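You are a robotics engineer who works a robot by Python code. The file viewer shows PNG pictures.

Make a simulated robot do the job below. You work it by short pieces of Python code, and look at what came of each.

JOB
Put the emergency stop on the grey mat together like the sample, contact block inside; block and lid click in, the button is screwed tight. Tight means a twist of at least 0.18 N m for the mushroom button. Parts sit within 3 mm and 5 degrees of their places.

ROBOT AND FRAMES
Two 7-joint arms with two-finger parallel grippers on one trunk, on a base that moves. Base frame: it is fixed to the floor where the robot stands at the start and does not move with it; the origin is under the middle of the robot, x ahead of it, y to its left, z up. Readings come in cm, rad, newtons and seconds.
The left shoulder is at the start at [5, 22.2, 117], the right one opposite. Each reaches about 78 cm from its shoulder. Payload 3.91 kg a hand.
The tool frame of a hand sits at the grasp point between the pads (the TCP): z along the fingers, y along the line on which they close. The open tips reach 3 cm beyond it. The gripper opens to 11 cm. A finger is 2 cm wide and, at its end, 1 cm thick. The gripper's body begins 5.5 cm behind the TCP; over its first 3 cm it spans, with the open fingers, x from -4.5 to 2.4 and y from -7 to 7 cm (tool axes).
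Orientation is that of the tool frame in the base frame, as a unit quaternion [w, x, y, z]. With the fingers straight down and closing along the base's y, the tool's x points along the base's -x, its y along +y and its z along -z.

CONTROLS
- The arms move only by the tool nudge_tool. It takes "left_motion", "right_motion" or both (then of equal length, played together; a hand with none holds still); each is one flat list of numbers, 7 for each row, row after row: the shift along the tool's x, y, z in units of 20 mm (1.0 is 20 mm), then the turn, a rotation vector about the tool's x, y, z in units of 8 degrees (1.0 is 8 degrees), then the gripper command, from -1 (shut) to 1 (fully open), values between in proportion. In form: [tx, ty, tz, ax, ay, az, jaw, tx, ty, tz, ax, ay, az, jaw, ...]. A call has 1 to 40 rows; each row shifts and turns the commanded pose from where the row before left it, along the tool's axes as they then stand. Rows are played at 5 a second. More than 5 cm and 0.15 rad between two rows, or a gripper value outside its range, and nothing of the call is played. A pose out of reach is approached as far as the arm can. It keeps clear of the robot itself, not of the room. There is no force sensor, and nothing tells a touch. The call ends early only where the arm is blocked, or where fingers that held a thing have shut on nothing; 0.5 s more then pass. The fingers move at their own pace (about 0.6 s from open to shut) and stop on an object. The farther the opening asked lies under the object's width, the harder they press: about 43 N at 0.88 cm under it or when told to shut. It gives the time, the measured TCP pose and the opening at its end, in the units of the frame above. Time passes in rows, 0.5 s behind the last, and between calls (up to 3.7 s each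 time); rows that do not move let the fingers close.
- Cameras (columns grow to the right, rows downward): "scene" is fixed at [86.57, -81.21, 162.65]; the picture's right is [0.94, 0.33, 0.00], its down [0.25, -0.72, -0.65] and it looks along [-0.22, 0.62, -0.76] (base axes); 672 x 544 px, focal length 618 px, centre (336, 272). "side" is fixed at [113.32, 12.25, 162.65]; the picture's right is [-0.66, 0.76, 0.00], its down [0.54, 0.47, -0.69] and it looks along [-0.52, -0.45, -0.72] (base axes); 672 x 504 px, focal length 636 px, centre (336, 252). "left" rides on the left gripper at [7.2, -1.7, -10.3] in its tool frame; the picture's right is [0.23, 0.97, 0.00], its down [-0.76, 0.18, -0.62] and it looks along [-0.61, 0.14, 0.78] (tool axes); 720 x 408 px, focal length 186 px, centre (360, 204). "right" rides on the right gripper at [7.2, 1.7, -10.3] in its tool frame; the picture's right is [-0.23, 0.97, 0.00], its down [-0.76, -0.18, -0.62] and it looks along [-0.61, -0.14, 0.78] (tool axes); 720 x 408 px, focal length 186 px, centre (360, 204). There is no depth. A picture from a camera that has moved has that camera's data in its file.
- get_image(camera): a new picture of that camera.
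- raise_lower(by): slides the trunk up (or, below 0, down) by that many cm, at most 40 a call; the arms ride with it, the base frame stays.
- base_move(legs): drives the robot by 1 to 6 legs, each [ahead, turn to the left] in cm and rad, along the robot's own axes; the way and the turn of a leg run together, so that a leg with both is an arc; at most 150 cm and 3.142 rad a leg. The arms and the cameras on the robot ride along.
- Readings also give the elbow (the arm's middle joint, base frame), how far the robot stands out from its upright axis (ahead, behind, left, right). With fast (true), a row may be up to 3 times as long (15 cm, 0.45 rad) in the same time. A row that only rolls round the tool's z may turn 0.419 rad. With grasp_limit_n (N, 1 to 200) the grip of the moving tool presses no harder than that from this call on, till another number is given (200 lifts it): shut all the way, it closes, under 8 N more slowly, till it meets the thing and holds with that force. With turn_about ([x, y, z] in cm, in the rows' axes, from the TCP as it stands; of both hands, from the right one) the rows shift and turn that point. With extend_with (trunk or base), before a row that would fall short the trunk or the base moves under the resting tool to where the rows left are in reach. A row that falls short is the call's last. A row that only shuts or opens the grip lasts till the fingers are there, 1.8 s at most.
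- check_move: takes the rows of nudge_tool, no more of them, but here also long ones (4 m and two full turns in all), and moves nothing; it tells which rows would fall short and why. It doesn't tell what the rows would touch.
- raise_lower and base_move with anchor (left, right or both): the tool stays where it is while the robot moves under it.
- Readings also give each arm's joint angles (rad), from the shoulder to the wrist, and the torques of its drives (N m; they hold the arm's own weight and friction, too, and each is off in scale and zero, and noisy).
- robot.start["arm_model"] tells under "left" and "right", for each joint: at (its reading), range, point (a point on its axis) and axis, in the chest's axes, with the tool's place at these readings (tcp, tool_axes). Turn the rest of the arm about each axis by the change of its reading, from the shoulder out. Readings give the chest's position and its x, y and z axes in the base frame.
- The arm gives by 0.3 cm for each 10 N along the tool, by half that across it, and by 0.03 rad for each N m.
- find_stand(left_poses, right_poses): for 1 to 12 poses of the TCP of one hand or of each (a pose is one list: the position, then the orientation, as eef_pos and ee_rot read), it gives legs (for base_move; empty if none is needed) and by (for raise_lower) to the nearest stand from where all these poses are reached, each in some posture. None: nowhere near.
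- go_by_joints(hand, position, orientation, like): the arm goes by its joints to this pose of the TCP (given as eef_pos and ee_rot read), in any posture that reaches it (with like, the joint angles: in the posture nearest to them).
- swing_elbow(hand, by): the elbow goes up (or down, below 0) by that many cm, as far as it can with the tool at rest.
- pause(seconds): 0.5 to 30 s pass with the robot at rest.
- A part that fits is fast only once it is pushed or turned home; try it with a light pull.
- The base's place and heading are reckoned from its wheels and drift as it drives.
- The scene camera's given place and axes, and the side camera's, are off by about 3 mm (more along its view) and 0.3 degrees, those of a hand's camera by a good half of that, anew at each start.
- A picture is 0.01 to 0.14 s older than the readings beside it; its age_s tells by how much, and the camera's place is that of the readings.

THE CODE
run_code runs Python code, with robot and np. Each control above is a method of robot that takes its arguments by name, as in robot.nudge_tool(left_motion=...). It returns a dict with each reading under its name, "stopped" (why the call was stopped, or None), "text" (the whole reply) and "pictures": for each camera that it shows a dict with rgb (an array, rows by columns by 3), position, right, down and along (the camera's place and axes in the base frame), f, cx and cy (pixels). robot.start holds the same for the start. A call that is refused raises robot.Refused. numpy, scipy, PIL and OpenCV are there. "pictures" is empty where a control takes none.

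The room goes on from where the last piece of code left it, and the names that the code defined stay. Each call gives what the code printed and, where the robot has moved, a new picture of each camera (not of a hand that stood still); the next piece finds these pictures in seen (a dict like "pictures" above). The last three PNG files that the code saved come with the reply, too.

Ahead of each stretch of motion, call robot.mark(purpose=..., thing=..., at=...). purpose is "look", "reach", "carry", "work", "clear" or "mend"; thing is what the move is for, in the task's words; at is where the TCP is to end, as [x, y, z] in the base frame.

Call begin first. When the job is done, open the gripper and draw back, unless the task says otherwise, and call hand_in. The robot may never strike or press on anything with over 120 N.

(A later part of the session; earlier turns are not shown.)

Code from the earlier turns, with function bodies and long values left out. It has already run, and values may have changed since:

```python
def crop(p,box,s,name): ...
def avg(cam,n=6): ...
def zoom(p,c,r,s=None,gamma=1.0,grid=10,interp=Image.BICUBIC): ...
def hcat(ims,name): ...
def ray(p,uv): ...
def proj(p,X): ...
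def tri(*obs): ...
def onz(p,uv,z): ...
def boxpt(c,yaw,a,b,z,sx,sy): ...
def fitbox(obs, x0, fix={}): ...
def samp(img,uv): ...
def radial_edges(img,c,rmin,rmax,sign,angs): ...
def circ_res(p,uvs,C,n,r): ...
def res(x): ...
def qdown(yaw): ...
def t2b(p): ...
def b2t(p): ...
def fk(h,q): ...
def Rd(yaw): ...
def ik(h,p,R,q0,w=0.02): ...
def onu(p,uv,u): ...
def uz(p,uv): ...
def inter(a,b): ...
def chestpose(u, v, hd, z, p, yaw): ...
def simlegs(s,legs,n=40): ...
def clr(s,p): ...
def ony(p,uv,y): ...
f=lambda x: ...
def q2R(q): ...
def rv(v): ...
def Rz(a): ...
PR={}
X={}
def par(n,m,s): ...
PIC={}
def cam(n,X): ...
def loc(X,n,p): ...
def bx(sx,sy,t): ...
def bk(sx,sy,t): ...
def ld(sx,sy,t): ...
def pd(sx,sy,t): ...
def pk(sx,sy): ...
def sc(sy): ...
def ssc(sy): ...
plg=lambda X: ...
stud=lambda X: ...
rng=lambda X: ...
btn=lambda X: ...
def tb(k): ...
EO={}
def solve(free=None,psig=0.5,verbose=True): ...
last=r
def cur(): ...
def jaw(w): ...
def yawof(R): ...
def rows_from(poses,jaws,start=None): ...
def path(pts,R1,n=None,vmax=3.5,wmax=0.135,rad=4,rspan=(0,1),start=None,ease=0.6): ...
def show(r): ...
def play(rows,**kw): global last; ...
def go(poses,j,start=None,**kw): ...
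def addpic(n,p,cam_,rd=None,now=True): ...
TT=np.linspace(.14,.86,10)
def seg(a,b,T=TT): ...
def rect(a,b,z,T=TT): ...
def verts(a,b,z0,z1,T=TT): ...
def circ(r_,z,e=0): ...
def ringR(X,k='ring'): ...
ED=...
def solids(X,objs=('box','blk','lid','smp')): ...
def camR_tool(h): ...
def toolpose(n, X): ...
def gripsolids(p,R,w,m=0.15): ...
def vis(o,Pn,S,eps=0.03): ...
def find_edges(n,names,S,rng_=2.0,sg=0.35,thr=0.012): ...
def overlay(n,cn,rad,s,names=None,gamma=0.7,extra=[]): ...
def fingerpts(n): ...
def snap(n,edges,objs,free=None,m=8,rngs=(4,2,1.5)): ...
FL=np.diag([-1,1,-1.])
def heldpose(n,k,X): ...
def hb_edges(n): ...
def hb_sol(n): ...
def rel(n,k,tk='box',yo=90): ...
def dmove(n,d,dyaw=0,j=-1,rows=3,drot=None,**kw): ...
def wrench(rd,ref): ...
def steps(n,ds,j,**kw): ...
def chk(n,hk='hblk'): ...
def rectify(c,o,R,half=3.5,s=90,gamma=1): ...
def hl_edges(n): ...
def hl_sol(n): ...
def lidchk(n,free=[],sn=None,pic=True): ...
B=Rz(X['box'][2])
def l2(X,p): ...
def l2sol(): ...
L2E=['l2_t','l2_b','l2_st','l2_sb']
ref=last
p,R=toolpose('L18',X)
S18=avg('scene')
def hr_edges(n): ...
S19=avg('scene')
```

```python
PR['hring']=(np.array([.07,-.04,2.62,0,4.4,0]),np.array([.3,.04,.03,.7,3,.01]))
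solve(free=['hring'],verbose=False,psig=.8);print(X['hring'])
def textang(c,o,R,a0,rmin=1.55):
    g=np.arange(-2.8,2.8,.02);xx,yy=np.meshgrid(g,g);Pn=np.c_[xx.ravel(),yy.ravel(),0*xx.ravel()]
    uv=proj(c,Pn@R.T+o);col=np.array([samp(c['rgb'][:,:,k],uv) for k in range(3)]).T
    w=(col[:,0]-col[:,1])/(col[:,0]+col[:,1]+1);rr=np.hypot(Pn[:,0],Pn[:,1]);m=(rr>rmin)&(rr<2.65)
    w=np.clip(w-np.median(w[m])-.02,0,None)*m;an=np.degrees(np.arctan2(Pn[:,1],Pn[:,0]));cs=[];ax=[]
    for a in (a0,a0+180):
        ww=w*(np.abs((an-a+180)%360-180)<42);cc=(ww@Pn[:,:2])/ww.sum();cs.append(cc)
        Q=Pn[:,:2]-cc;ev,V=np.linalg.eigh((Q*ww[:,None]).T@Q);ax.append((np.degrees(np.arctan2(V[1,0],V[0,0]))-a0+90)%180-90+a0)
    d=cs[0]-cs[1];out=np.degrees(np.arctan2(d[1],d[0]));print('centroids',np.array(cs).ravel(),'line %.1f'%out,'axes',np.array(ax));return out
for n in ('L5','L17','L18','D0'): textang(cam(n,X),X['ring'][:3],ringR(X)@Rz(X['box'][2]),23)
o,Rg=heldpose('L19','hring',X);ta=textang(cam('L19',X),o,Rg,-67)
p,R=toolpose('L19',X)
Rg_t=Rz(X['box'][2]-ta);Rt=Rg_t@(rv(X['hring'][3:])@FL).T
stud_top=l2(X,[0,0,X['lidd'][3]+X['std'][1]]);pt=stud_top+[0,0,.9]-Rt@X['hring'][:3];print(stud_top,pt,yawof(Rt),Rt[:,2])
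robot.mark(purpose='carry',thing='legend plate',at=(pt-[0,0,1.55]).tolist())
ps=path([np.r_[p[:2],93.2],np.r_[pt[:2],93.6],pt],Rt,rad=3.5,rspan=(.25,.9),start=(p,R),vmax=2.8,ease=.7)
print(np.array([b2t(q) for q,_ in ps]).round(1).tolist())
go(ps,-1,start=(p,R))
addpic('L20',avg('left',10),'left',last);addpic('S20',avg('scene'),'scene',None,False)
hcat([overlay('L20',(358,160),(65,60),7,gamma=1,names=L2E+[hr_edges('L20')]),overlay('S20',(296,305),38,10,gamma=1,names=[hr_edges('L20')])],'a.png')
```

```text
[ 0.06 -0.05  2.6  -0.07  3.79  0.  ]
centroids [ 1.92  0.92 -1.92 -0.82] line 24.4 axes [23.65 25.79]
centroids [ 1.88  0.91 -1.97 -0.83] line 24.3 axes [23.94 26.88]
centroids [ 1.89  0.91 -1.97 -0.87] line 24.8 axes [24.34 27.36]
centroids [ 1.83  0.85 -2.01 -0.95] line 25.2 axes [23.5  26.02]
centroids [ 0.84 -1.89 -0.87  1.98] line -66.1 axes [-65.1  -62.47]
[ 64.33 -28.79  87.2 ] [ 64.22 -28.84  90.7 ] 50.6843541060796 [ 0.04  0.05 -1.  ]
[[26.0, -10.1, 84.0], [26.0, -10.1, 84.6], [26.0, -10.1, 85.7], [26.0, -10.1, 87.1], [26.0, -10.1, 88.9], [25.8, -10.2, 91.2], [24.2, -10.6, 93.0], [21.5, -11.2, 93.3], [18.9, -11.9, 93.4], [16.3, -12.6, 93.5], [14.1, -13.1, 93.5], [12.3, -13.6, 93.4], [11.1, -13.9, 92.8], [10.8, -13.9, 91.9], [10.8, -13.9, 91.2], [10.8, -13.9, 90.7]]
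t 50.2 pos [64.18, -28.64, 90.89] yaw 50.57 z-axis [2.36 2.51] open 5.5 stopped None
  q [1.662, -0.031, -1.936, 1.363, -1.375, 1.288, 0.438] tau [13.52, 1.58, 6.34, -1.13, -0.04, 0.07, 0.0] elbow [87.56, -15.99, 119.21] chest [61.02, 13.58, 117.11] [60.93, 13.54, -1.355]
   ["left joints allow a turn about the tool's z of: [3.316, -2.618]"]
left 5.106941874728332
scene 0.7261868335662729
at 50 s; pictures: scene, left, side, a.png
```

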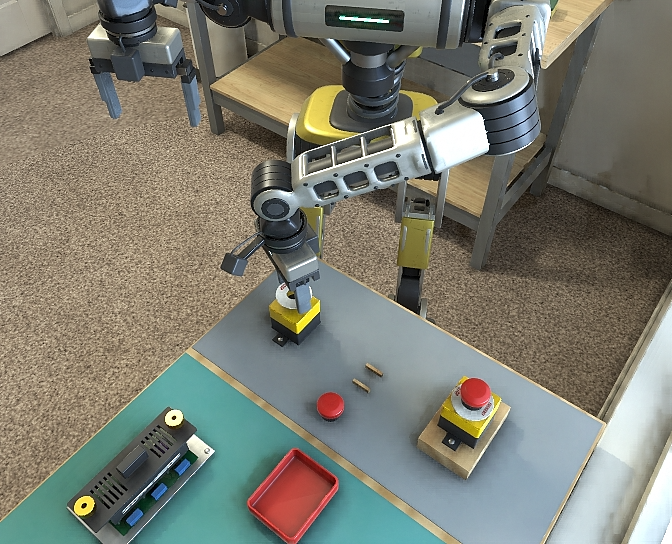

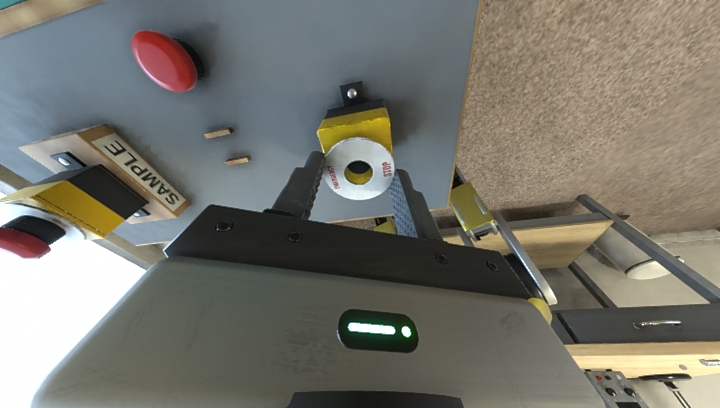

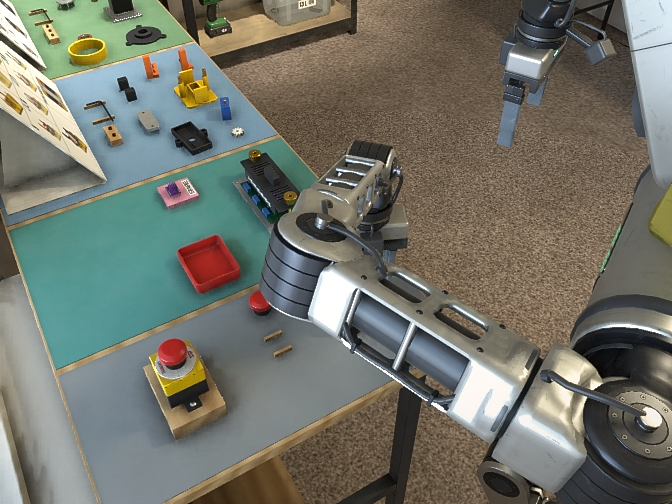

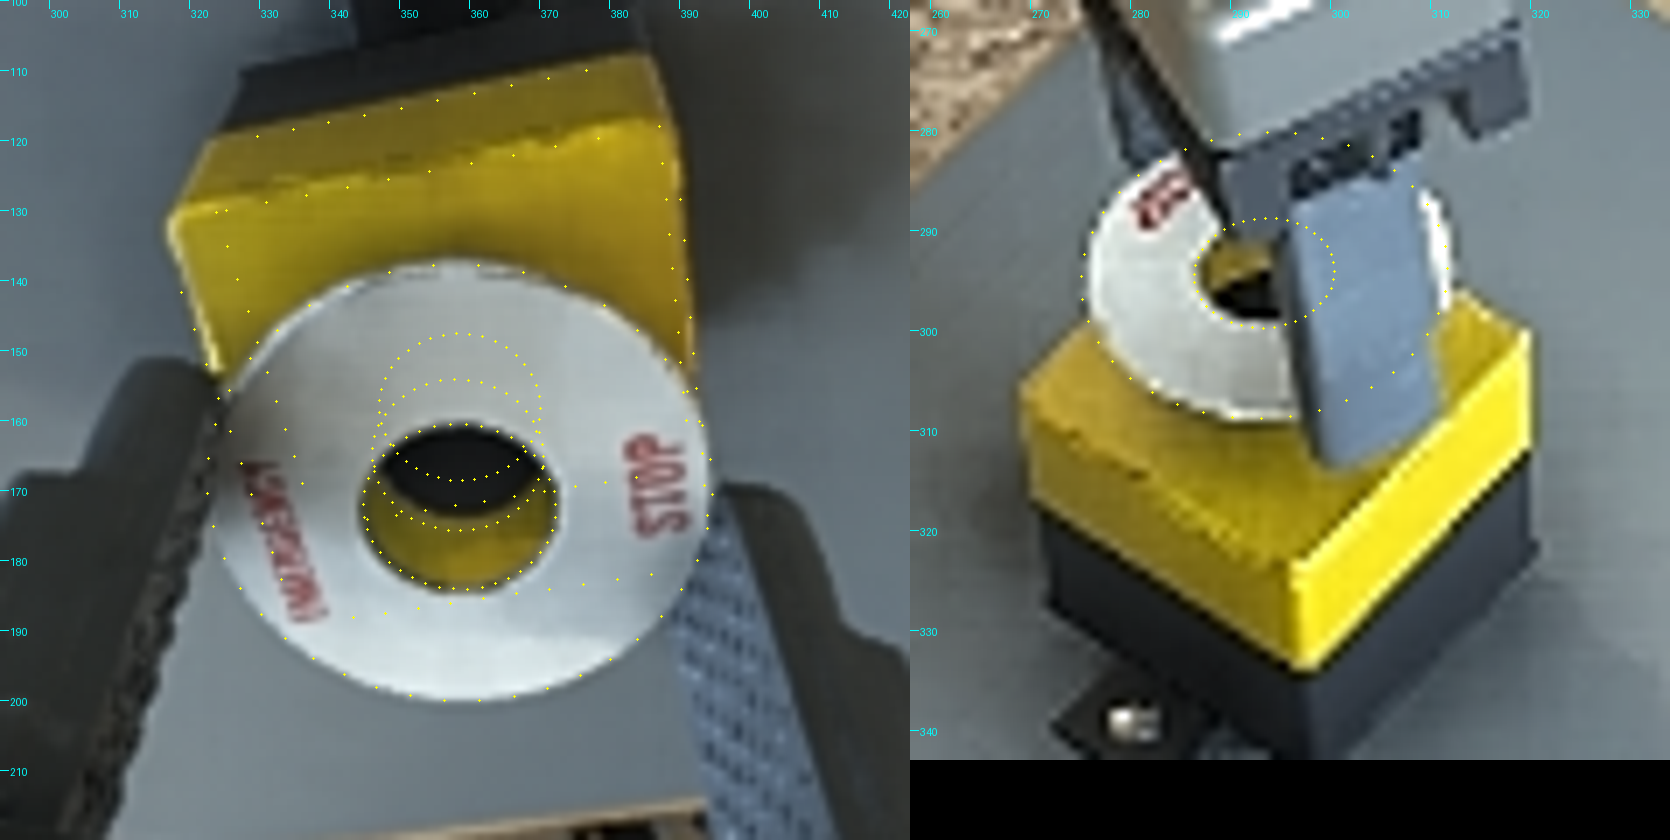

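```python
def hr_sol(n):
    o,R=heldpose(n,'hring',X)
    return [(o+R@Rz(t)@[1.95,0,-.07],R@Rz(t),np.array([1.02,.35,.1])) for t in range(0,360,10)]
ED['l2_sf']=lambda X,e=0: l2(X,circ(X['std'][0],X['lidd'][3]+X['std'][1],e))
def ringchk(n,sn=None,free=[]):
    if n not in PIC: addpic(n,avg('left',10),'left',last)
    if sn and sn not in PIC: addpic(sn,avg('scene'),'scene',None,False)
    for g in (3,2,1.5):
        find_edges(n,['l2_t','l2_b','l2_sf','mat','box_b','ped_t'],solids(X,('box','smp'))+l2sol()+hr_sol(n),rng_=g,sg=.5);a=EO[n]
        find_edges(n,[hr_edges(n)],[],rng_=1.5,sg=.5);EO[n]=EO[n]+a
        solve(free=['e_'+n]+free,verbose=False,psig=.5)
    o,R=heldpose(n,'hring',X);print(n,'ring rel stud top',B.T@(o-stud_top),'tilt',np.degrees(B.T@R[:,2])[:2],'tool',toolpose(n,X)[0],X['e_'+n],X['hring'])
    textang(cam(n,X),o,B,0)
ringchk('L20');ringchk('L20',free=['hring'])
hcat([overlay('L20',(358,140),(65,65),7,gamma=.8),overlay('S20',(296,305),38,10,gamma=1,names=[hr_edges('L20')])],'a.png')
```

```text
L20 ring rel stud top [0.01 0.16 1.12] tilt [0.06 0.31] tool [ 64.28 -28.68  90.92] [-0.03  0.09  0.05 -0.07 -0.    0.02] [ 0.06 -0.05  2.6  -0.07  3.79  0.  ]
centroids [ 2.07  0.   -2.16  0.01] line -0.0 axes [0.82 3.06]
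L20 ring rel stud top [0.01 0.15 1.14] tilt [0.08 0.16] tool [ 64.28 -28.68  90.92] [-0.03  0.09  0.05 -0.07 -0.    0.02] [ 0.06 -0.05  2.58 -0.14  3.66  0.  ]
centroids [ 2.06  0.   -2.16  0.  ] line -0.0 axes [0.83 3.06]
at 50 s; pictures: a.png
```

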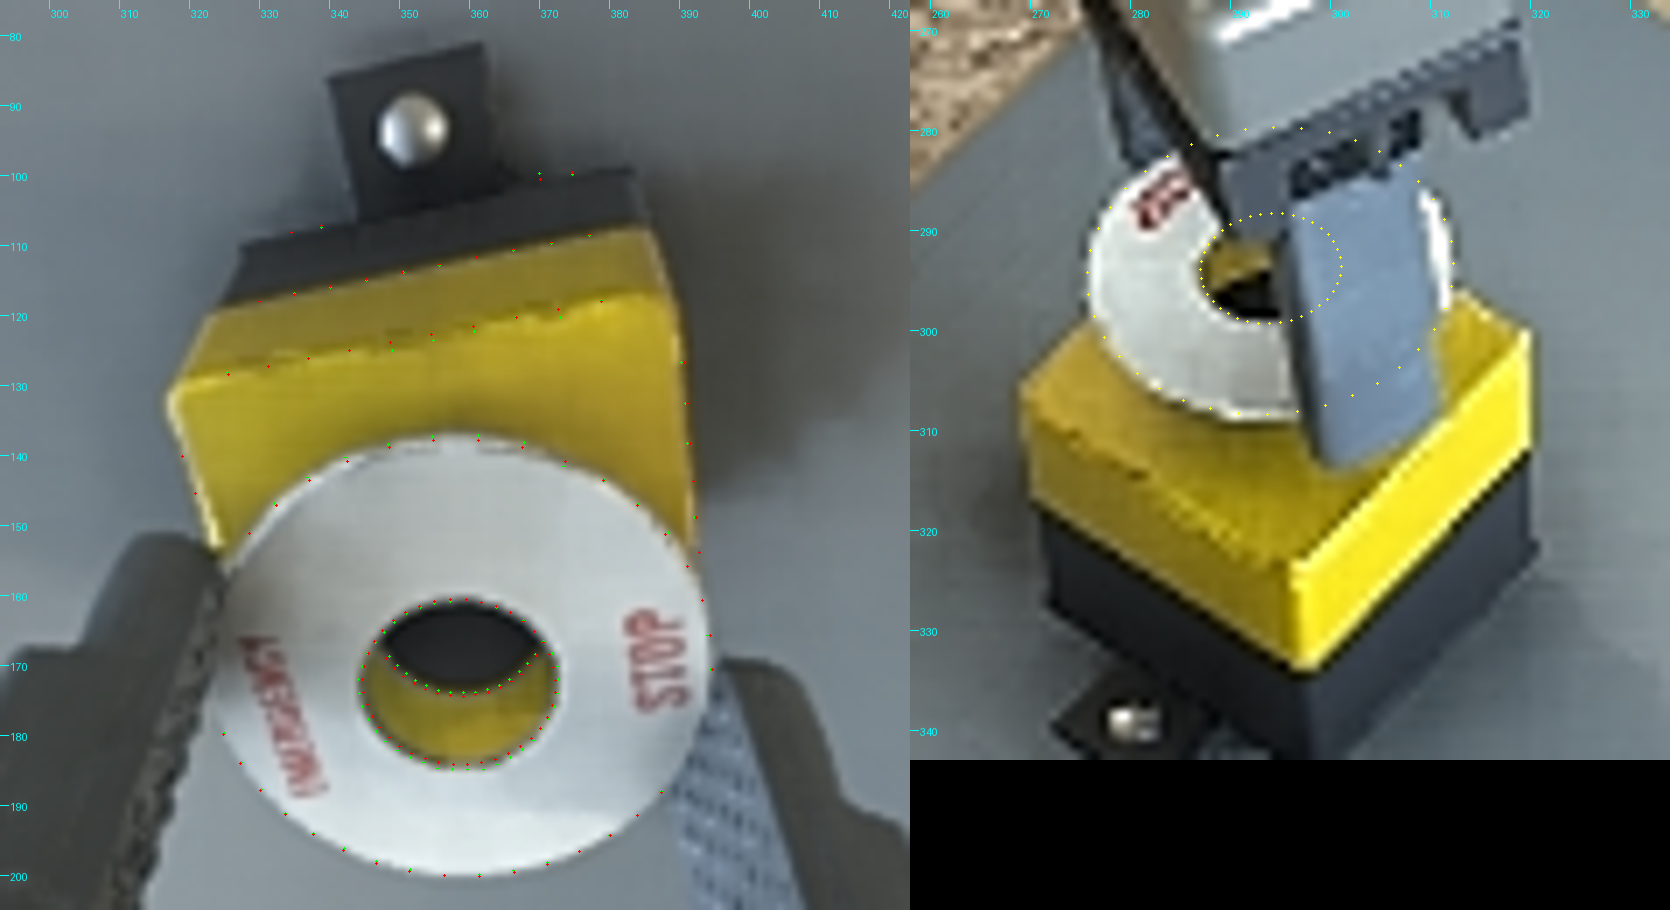

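```python
dmove('L20',B@[-.01,-.13,-.75],dyaw=-.3,rows=3)
ref=last
ringchk('L21','S21')
hcat([overlay('L21',(358,150),(55,55),8,gamma=.8),overlay('S21',(296,305),38,10,gamma=1,names=[hr_edges('L21')])],'a.png')
```

```text
t 51.1 pos [64.17, -29.05, 90.02] yaw 50.73 z-axis [2.51 2.46] open 5.5 stopped None
  q [1.644, -0.045, -1.943, 1.335, -1.382, 1.281, 0.428] tau [12.51, 0.22, 5.49, -1.67, 0.03, 0.08, -0.05] elbow [86.82, -16.53, 118.53] chest [61.03, 13.58, 117.11] [60.93, 13.54, -1.355]
   ["left joints allow a turn about the tool's z of: [3.316, -2.618]"]
left 5.007829745677057
scene 0.7267354995111924
L21 ring rel stud top [-0.14 -0.15  0.3 ] tilt [-0.05  0.08] tool [ 64.04 -28.93  90.08] [ 0.07 -0.09  0.1  -0.11 -0.12 -0.  ] [ 0.06 -0.05  2.58 -0.14  3.66  0.  ]
centroids [ 2.06  0.02 -2.16 -0.  ] line 0.2 axes [0.88 3.35]
at 51 s; pictures: scene, left, side, a.png
```

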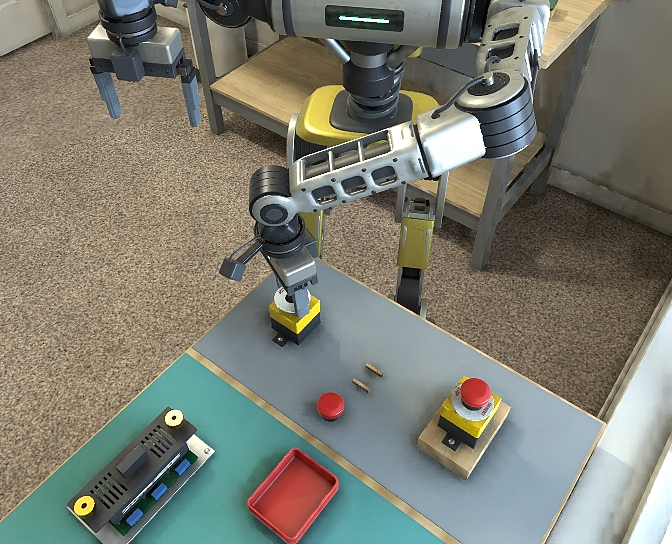

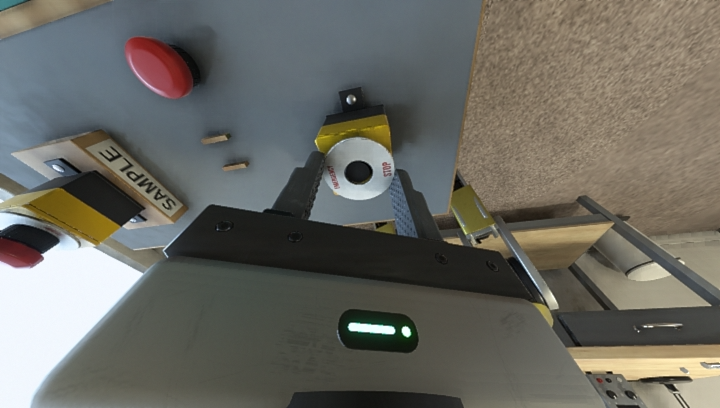

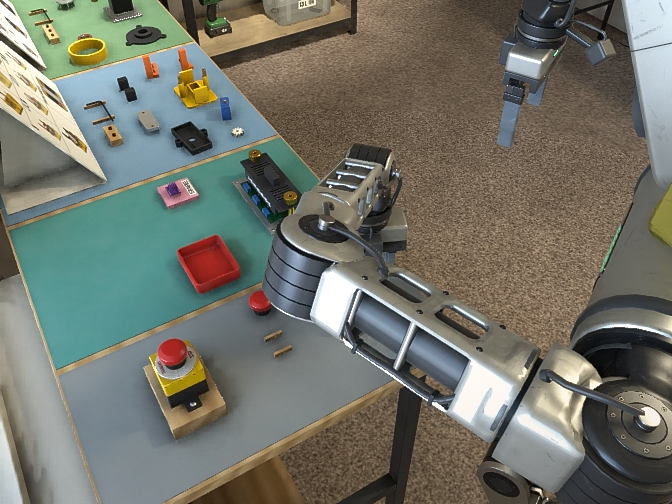

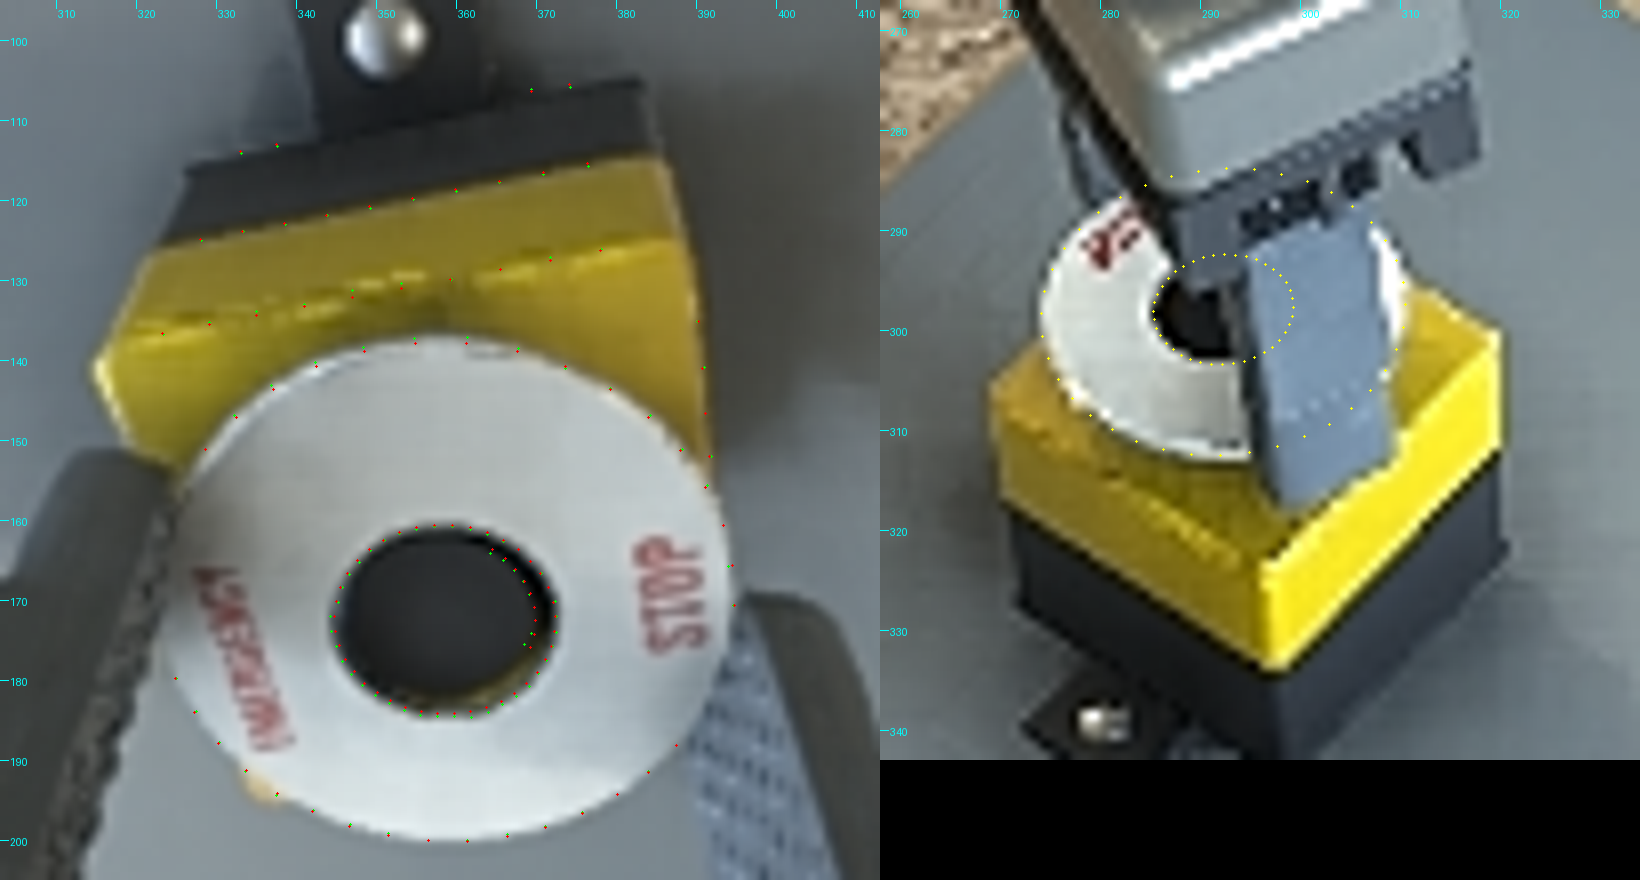

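```python
dmove('L21',B@[.10,.11,0],rows=2)
ringchk('L22','S22')
hcat([overlay('L22',(358,150),(55,55),8,gamma=.8),overlay('S22',(296,305),38,10,gamma=1,names=[hr_edges('L22')])],'a.png')
```

```text
t 51.8 pos [64.15, -28.87, 90.1] yaw 50.73 z-axis [2.51 2.46] open 5.5 stopped None
  q [1.648, -0.038, -1.943, 1.347, -1.384, 1.279, 0.435] tau [13.38, 1.22, 6.95, -0.87, 0.07, 0.14, -0.04] elbow [86.97, -16.15, 118.64] chest [61.03, 13.58, 117.11] [60.93, 13.54, -1.355]
   ["left joints allow a turn about the tool's z of: [3.316, -2.618]"]
left 3.5512646520975735
scene 0.7268400079687638
L22 ring rel stud top [-0.02  0.02  0.42] tilt [0.05 0.11] tool [ 64.21 -28.8   90.2 ] [-0.05  0.03 -0.   -0.13  0.02  0.14] [ 0.06 -0.05  2.58 -0.14  3.66  0.  ]
centroids [ 2.06  0.02 -2.16 -0.  ] line 0.3 axes [0.76 3.17]
at 52 s; pictures: scene, side, a.png
```

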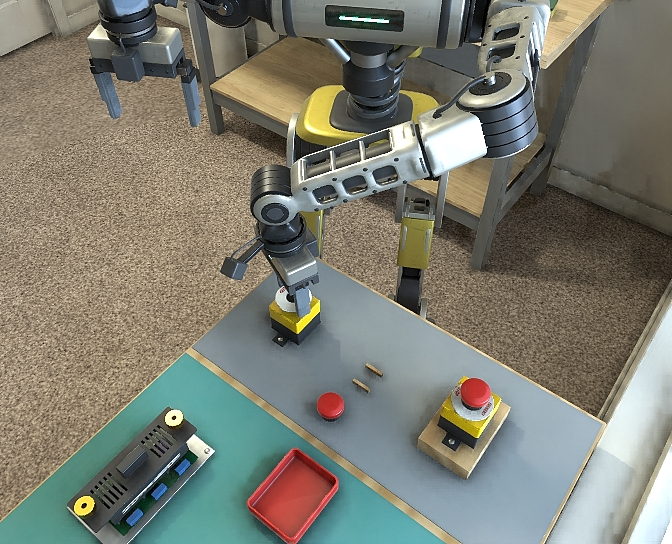

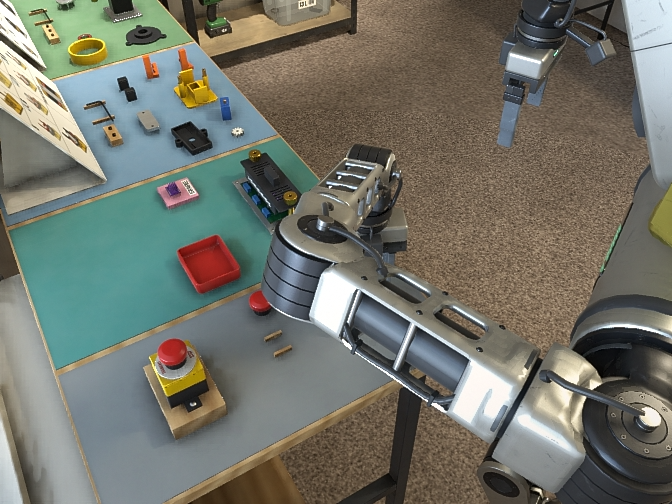

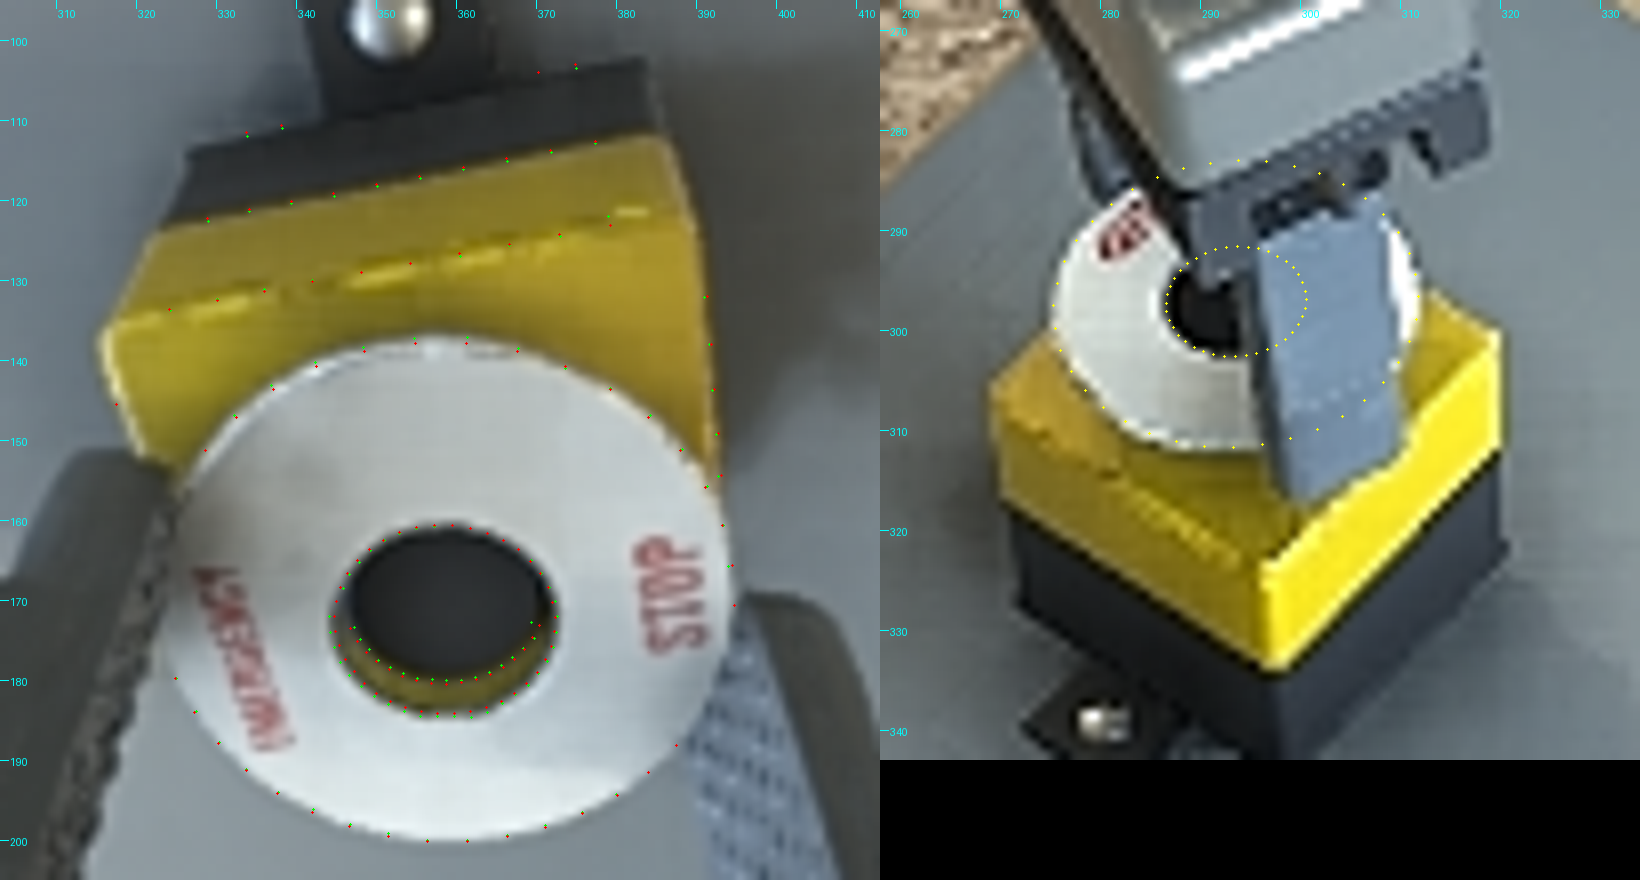

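```python
ref=last
steps('L22',[B@[.01,0,-.15],B@[.01,0,-.3],B@[.01,0,-.45],B@[.01,0,-.6]],-1)
print(wrench(last,ref))
ringchk('L23','S23')
hcat([overlay('L23',(358,155),(55,55),8,gamma=.8),overlay('S23',(296,305),38,10,gamma=1,names=[hr_edges('L23')])],'a.png')
```

```text
t 52.9 pos [64.22, -28.82, 89.55] yaw 50.73 z-axis [2.36 2.51] open 5.5 stopped None
  q [1.635, -0.042, -1.95, 1.342, -1.391, 1.271, 0.433] tau [12.79, 0.38, 5.88, -1.4, 0.02, 0.04, -0.08] elbow [87.09, -16.23, 118.5] chest [61.03, 13.58, 117.11] [60.93, 13.54, -1.355]
   ["left joints allow a turn about the tool's z of: [3.316, -2.618]"]
(array([-0.33, -0.46, -2.67]), array([-0.59, -0.84, -1.07, -0.53, -0.05, -0.1 , -0.04]))
left 5.598448779768241
scene 0.7269968075346304
L23 ring rel stud top [-0.06  0.05 -0.21] tilt [-0.05  0.29] tool [ 64.18 -28.76  89.57] [ 0.16 -0.02  0.03  0.01 -0.08 -0.06] [ 0.06 -0.05  2.58 -0.14  3.66  0.  ]
centroids [ 2.06  0.01 -2.16 -0.  ] line 0.2 axes [0.7  3.05]
at 53 s; pictures: scene, left, side, a.png
```

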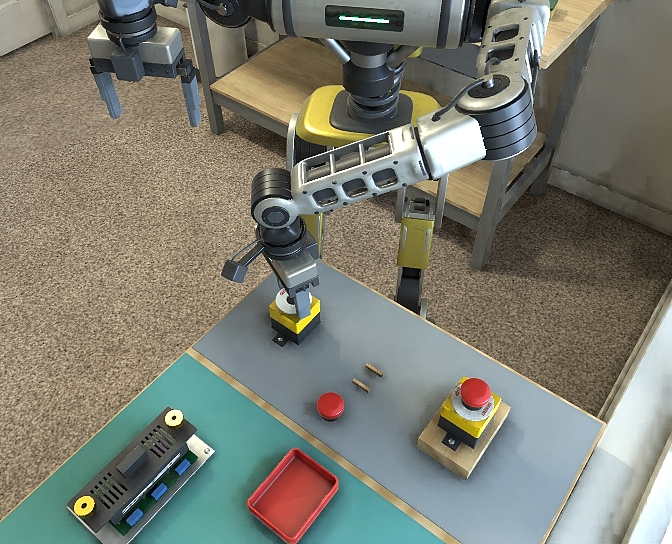

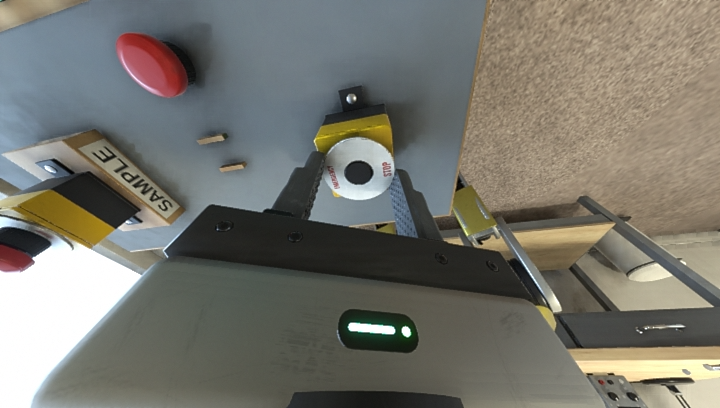

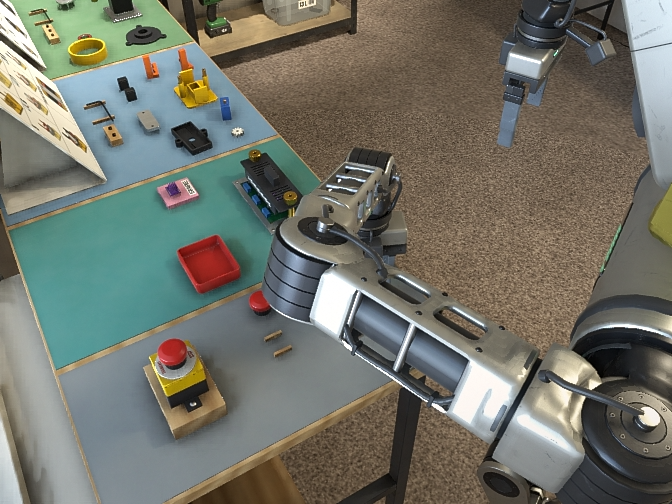

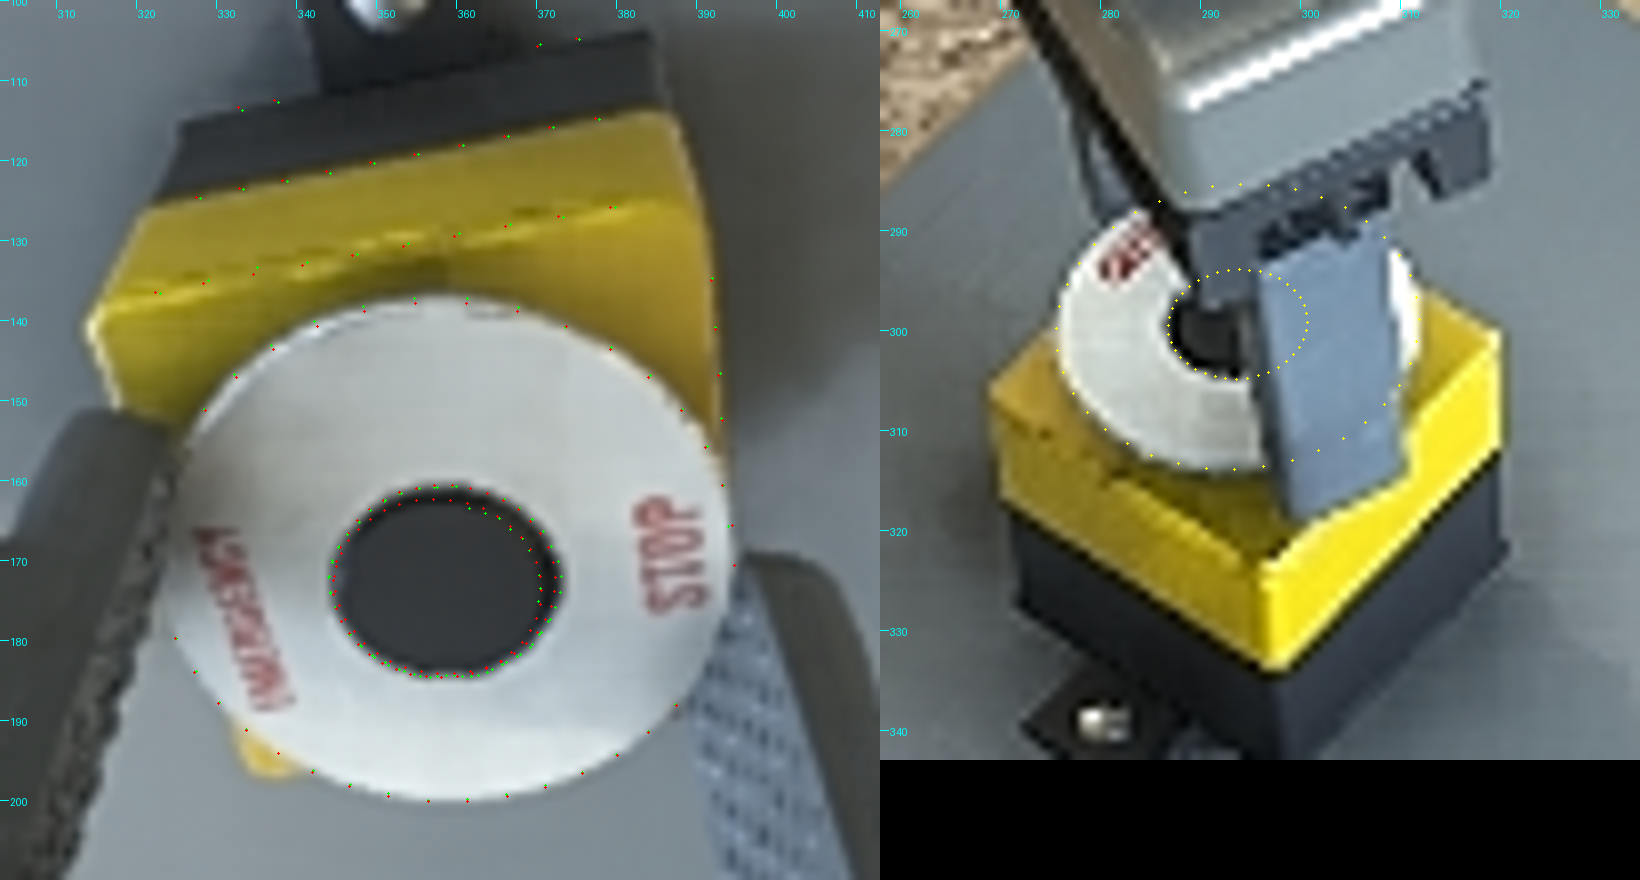

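```python
steps('L23',[B@[.02,-.01,-.2],B@[.03,-.02,-.36],B@[.03,-.02,-.46]],-1)
print(wrench(last,ref))
ringchk('L24')
robot.mark(purpose='clear',thing='legend plate',at=[64.2,-28.8,89.1])
play([0,0,0,0,0,0,jaw(6.8)])
addpic('L25',avg('left',10),'left',last);addpic('S25',avg('scene'),'scene',None,False)
par('ring2',[64.33,-28.79,86.2,0,0],[.3,.3,.3,.05,.05])
ED['r2_o']=lambda X,e=0: circ(X['ringd'][0],0,e)@ringR(X,'ring2').T+X['ring2'][:3]
def r2sol(): return [(X['ring2'][:3]+Rz(t)@[1.95,0,-.07],Rz(t),np.array([1.02,.35,.1])) for t in range(0,360,10)]
for g in (3,1.5):
    find_edges('L25',['l2_t','l2_b','l2_sf','mat','box_b','ped_t'],solids(X,('box','smp'))+l2sol()+r2sol(),rng_=g,sg=.5);a=EO['L25']
    find_edges('L25',['r2_o'],[],rng_=g,sg=.5);EO['L25']+=a
    solve(free=['e_L25','ring2'],verbose=False)
print(X['ring2']);textang(cam('L25',X),X['ring2'][:3],B,0)
hcat([overlay('L25',(358,155),(55,55),7,gamma=.8),overlay('S25',(296,305),38,10,gamma=1,names=['r2_o'])],'a.png')
hcat([zoom(cam('L25',X),(150,70),(55,50),7,gamma=.7),zoom(cam('L20',X),(40,235),(40,40),8,gamma=.7)],'b.png')
```

```text
t 53.8 pos [64.35, -28.74, 89.08] yaw 50.73 z-axis [2.26 2.46] open 5.5 stopped None
  q [1.627, -0.042, -1.957, 1.34, -1.398, 1.264, 0.433] tau [11.75, -0.18, 5.91, -1.57, -0.08, 0.01, -0.1] elbow [87.28, -16.31, 117.96] chest [61.03, 13.59, 117.12] [60.93, 13.54, -1.355]
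   ["left joints allow a turn about the tool's z of: [3.316, -2.618]"]
(array([-0.55, -0.78, -4.67]), array([-1.63, -1.4 , -1.04, -0.7 , -0.15, -0.13, -0.06]))
left 4.345481656835699
L24 ring rel stud top [ 0.04  0.05 -0.66] tilt [0.07 0.09] tool [ 64.28 -28.79  89.12] [-0.   -0.02 -0.07 -0.16  0.01  0.07] [ 0.06 -0.05  2.58 -0.14  3.66  0.  ]
centroids [ 2.06  0.03 -2.15 -0.01] line 0.6 axes [1.05 3.93]
t 54.4 pos [64.36, -28.72, 89.06] yaw 50.21 z-axis [2.27 2.45] open 6.8 stopped None
  q [1.627, -0.04, -1.957, 1.34, -1.398, 1.262, 0.426] tau [13.14, 0.05, 6.25, -1.49, 0.05, 0.15, -0.05] elbow [87.28, -16.31, 117.96] chest [61.03, 13.58, 117.11] [60.93, 13.54, -1.355]
   ["left joints allow a turn about the tool's z of: [3.316, -2.618]"]
left 6.052798620451484
scene 0.7275259766451185
[ 64.39 -28.76  86.27   0.01  -0.02]
centroids [ 2.05  0.08 -2.15  0.01] line 0.9 axes [-0.38  7.04]
at 54 s; pictures: scene, left, side, a.png, b.png
```

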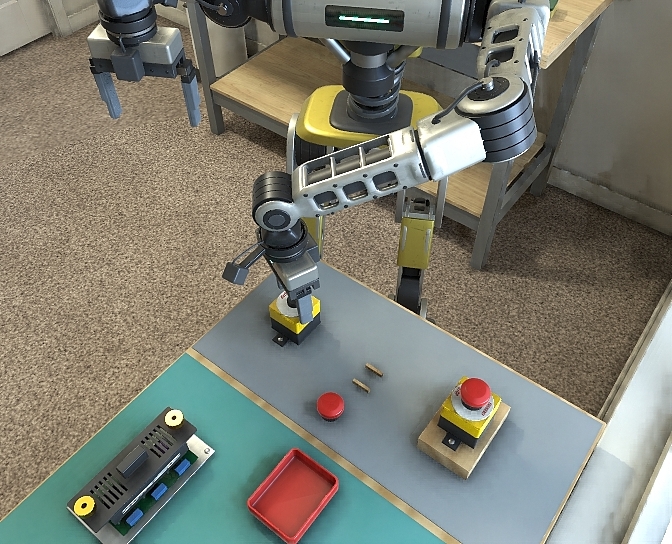

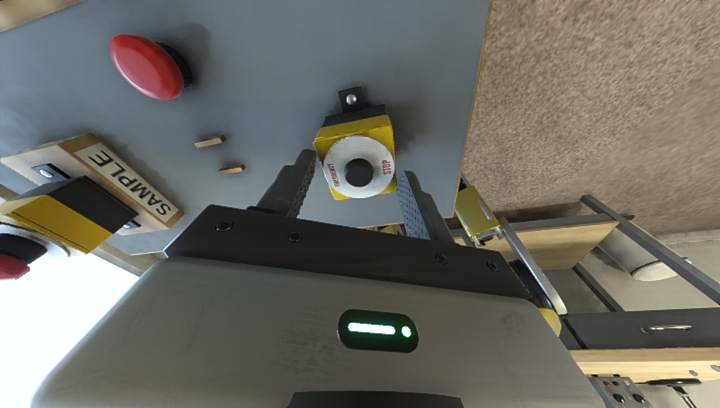

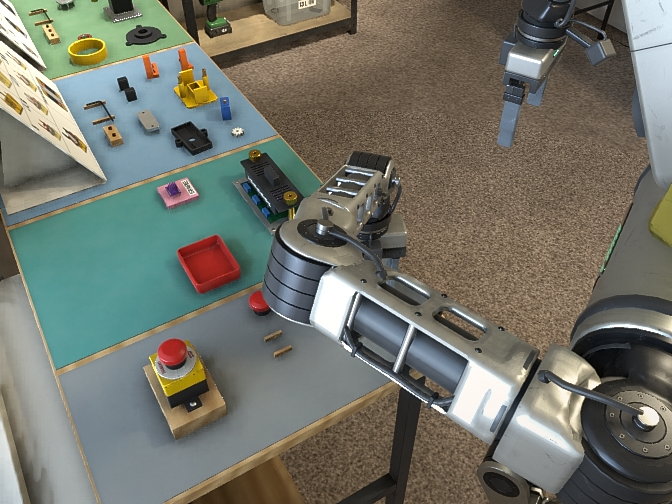

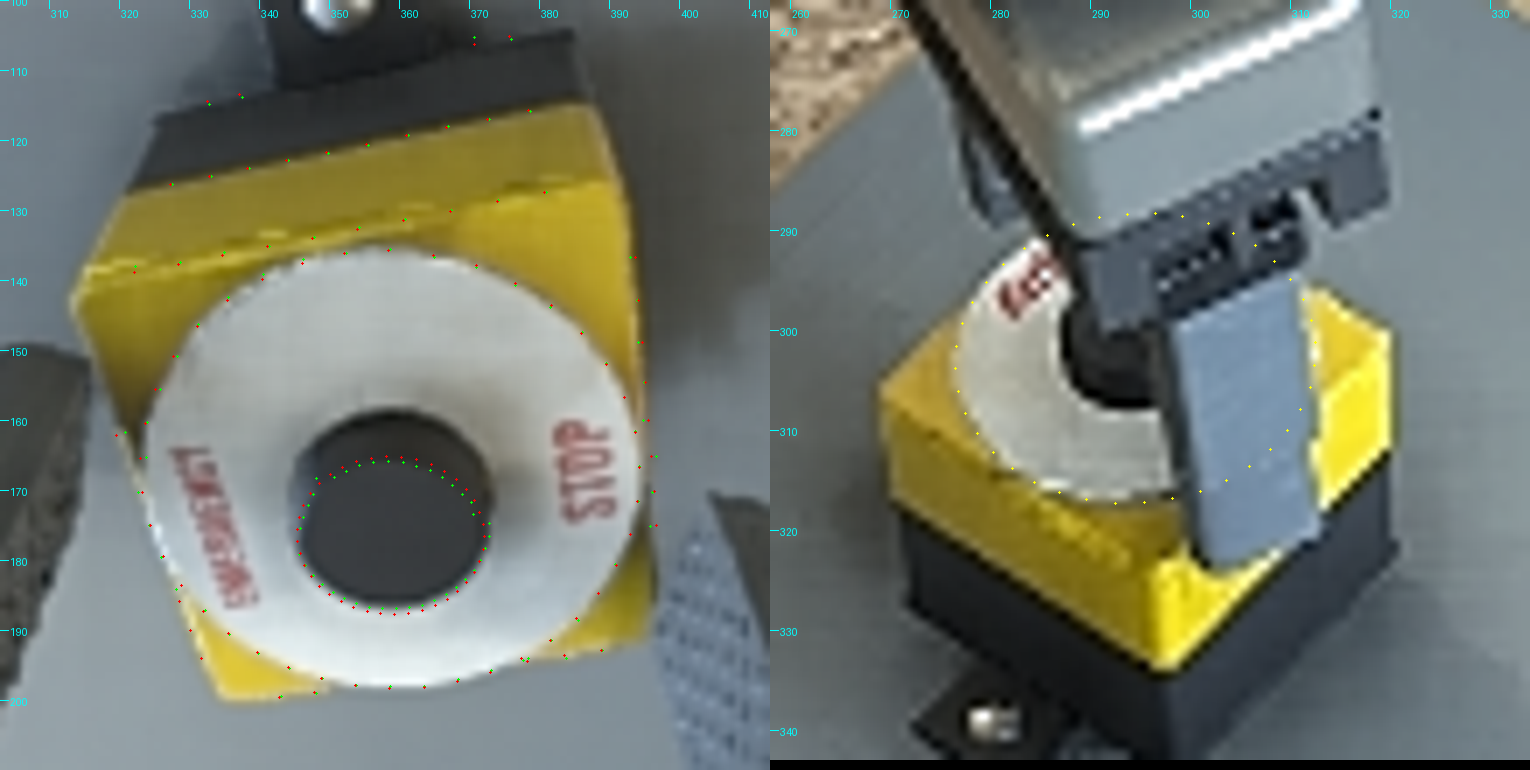

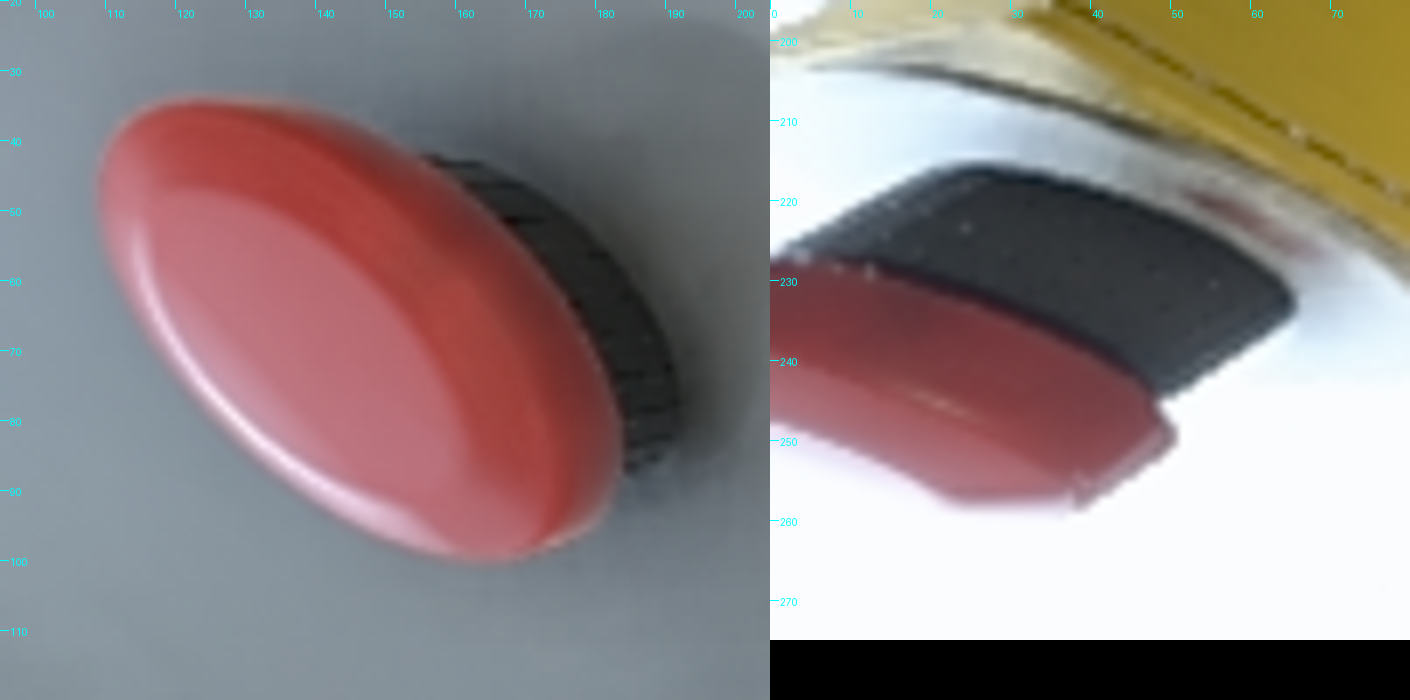

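```python
par('bs',[1.4,1.95,1.65,2.5,1.35,2.95],.3)  # r0,r1,z1,z2,r3,z3
par('sbz',[8.85],.5);par('slz',[2.88+2.7],.3)
def bcirc(X,e): 
    r0,r1,z1,z2,r3,z3=X['bs'];return np.r_[circ(r0,0,e),circ(r1,z1,e),circ(r1,z2,e),circ(r3,z3,e)]
def cylsol(o,R,r_,z0,z1): return [(o+R@[0,0,(z0+z1)/2],R@Rz(t),np.array([r_+.015,r_*.1,(z1-z0)/2+.015])) for t in range(0,180,9)]
def bsol(o,R):
    r0,r1,z1,z2,r3,z3=X['bs'];S=cylsol(o,R,r0,0,z1)+cylsol(o,R,r1,z1,z2)
    for f in (.2,.5,1): S+=cylsol(o,R,r1+(r3-r1)*f,z2-.1,z2+(z3-z2)*f)
    return S
ED['btn']=lambda X,e=0: loc(X,'btn',bcirc(X,e))
ED['sbtn']=lambda X,e=0: loc(X,'smp',bcirc(X,e)+[0,0,X['sbz'][0]])
ED['slid']=lambda X,e=0: loc(X,'smp',np.r_[rect(*X['lidd'][:2],X['lidd'][3],TT+e),rect(*X['lidd'][:2],X['lidd'][2],TT+e)]+[0,0,X['slz'][0]])
base_EO={n:list(EO[n]) for n in ('S0','D0','L1','L2','L20','L25')}
for g in (4,2.5,1.5):
    for n in base_EO:
        S=bsol(loc(X,'btn',[0,0,0]),np.eye(3))+bsol(loc(X,'smp',[0,0,X['sbz'][0]]),np.eye(3))+[(loc(X,'smp',[0,0,X['slz'][0]+1.76]),Rz(X['smp'][2]),np.array([2.92,2.9,1.27]))]
        find_edges(n,['btn','sbtn','slid'],S,rng_=g if n[0]=='L' else 1.5,sg=.5);EO[n]+=base_EO[n]
    solve(free=['btn','bs','sbz','slz','e_L20','e_L25'],verbose=False,psig=.8)
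print(X['btn'],X['bs'],X['sbz'],X['slz'],'sample button foot over lid top',X['sbz'][0]-X['slz'][0]-X['lidd'][3],X['e_L25'])
hcat([overlay('L25',(150,70),(55,50),7),overlay('L20',(50,220),(50,50),7)],'a.png')
hcat([overlay('S0',(472,405),35,10),overlay('D0',(175,365),35,10)],'b.png')
```

```text
[ 75.53 -41.25] [1.49 1.91 1.65 2.47 1.31 2.99] [9.02] [5.62] sample button foot over lid top 0.36178475377601327 [ 0.05 -0.02 -0.01  0.02  0.05 -0.01]
at 54 s; pictures: a.png, b.png
```

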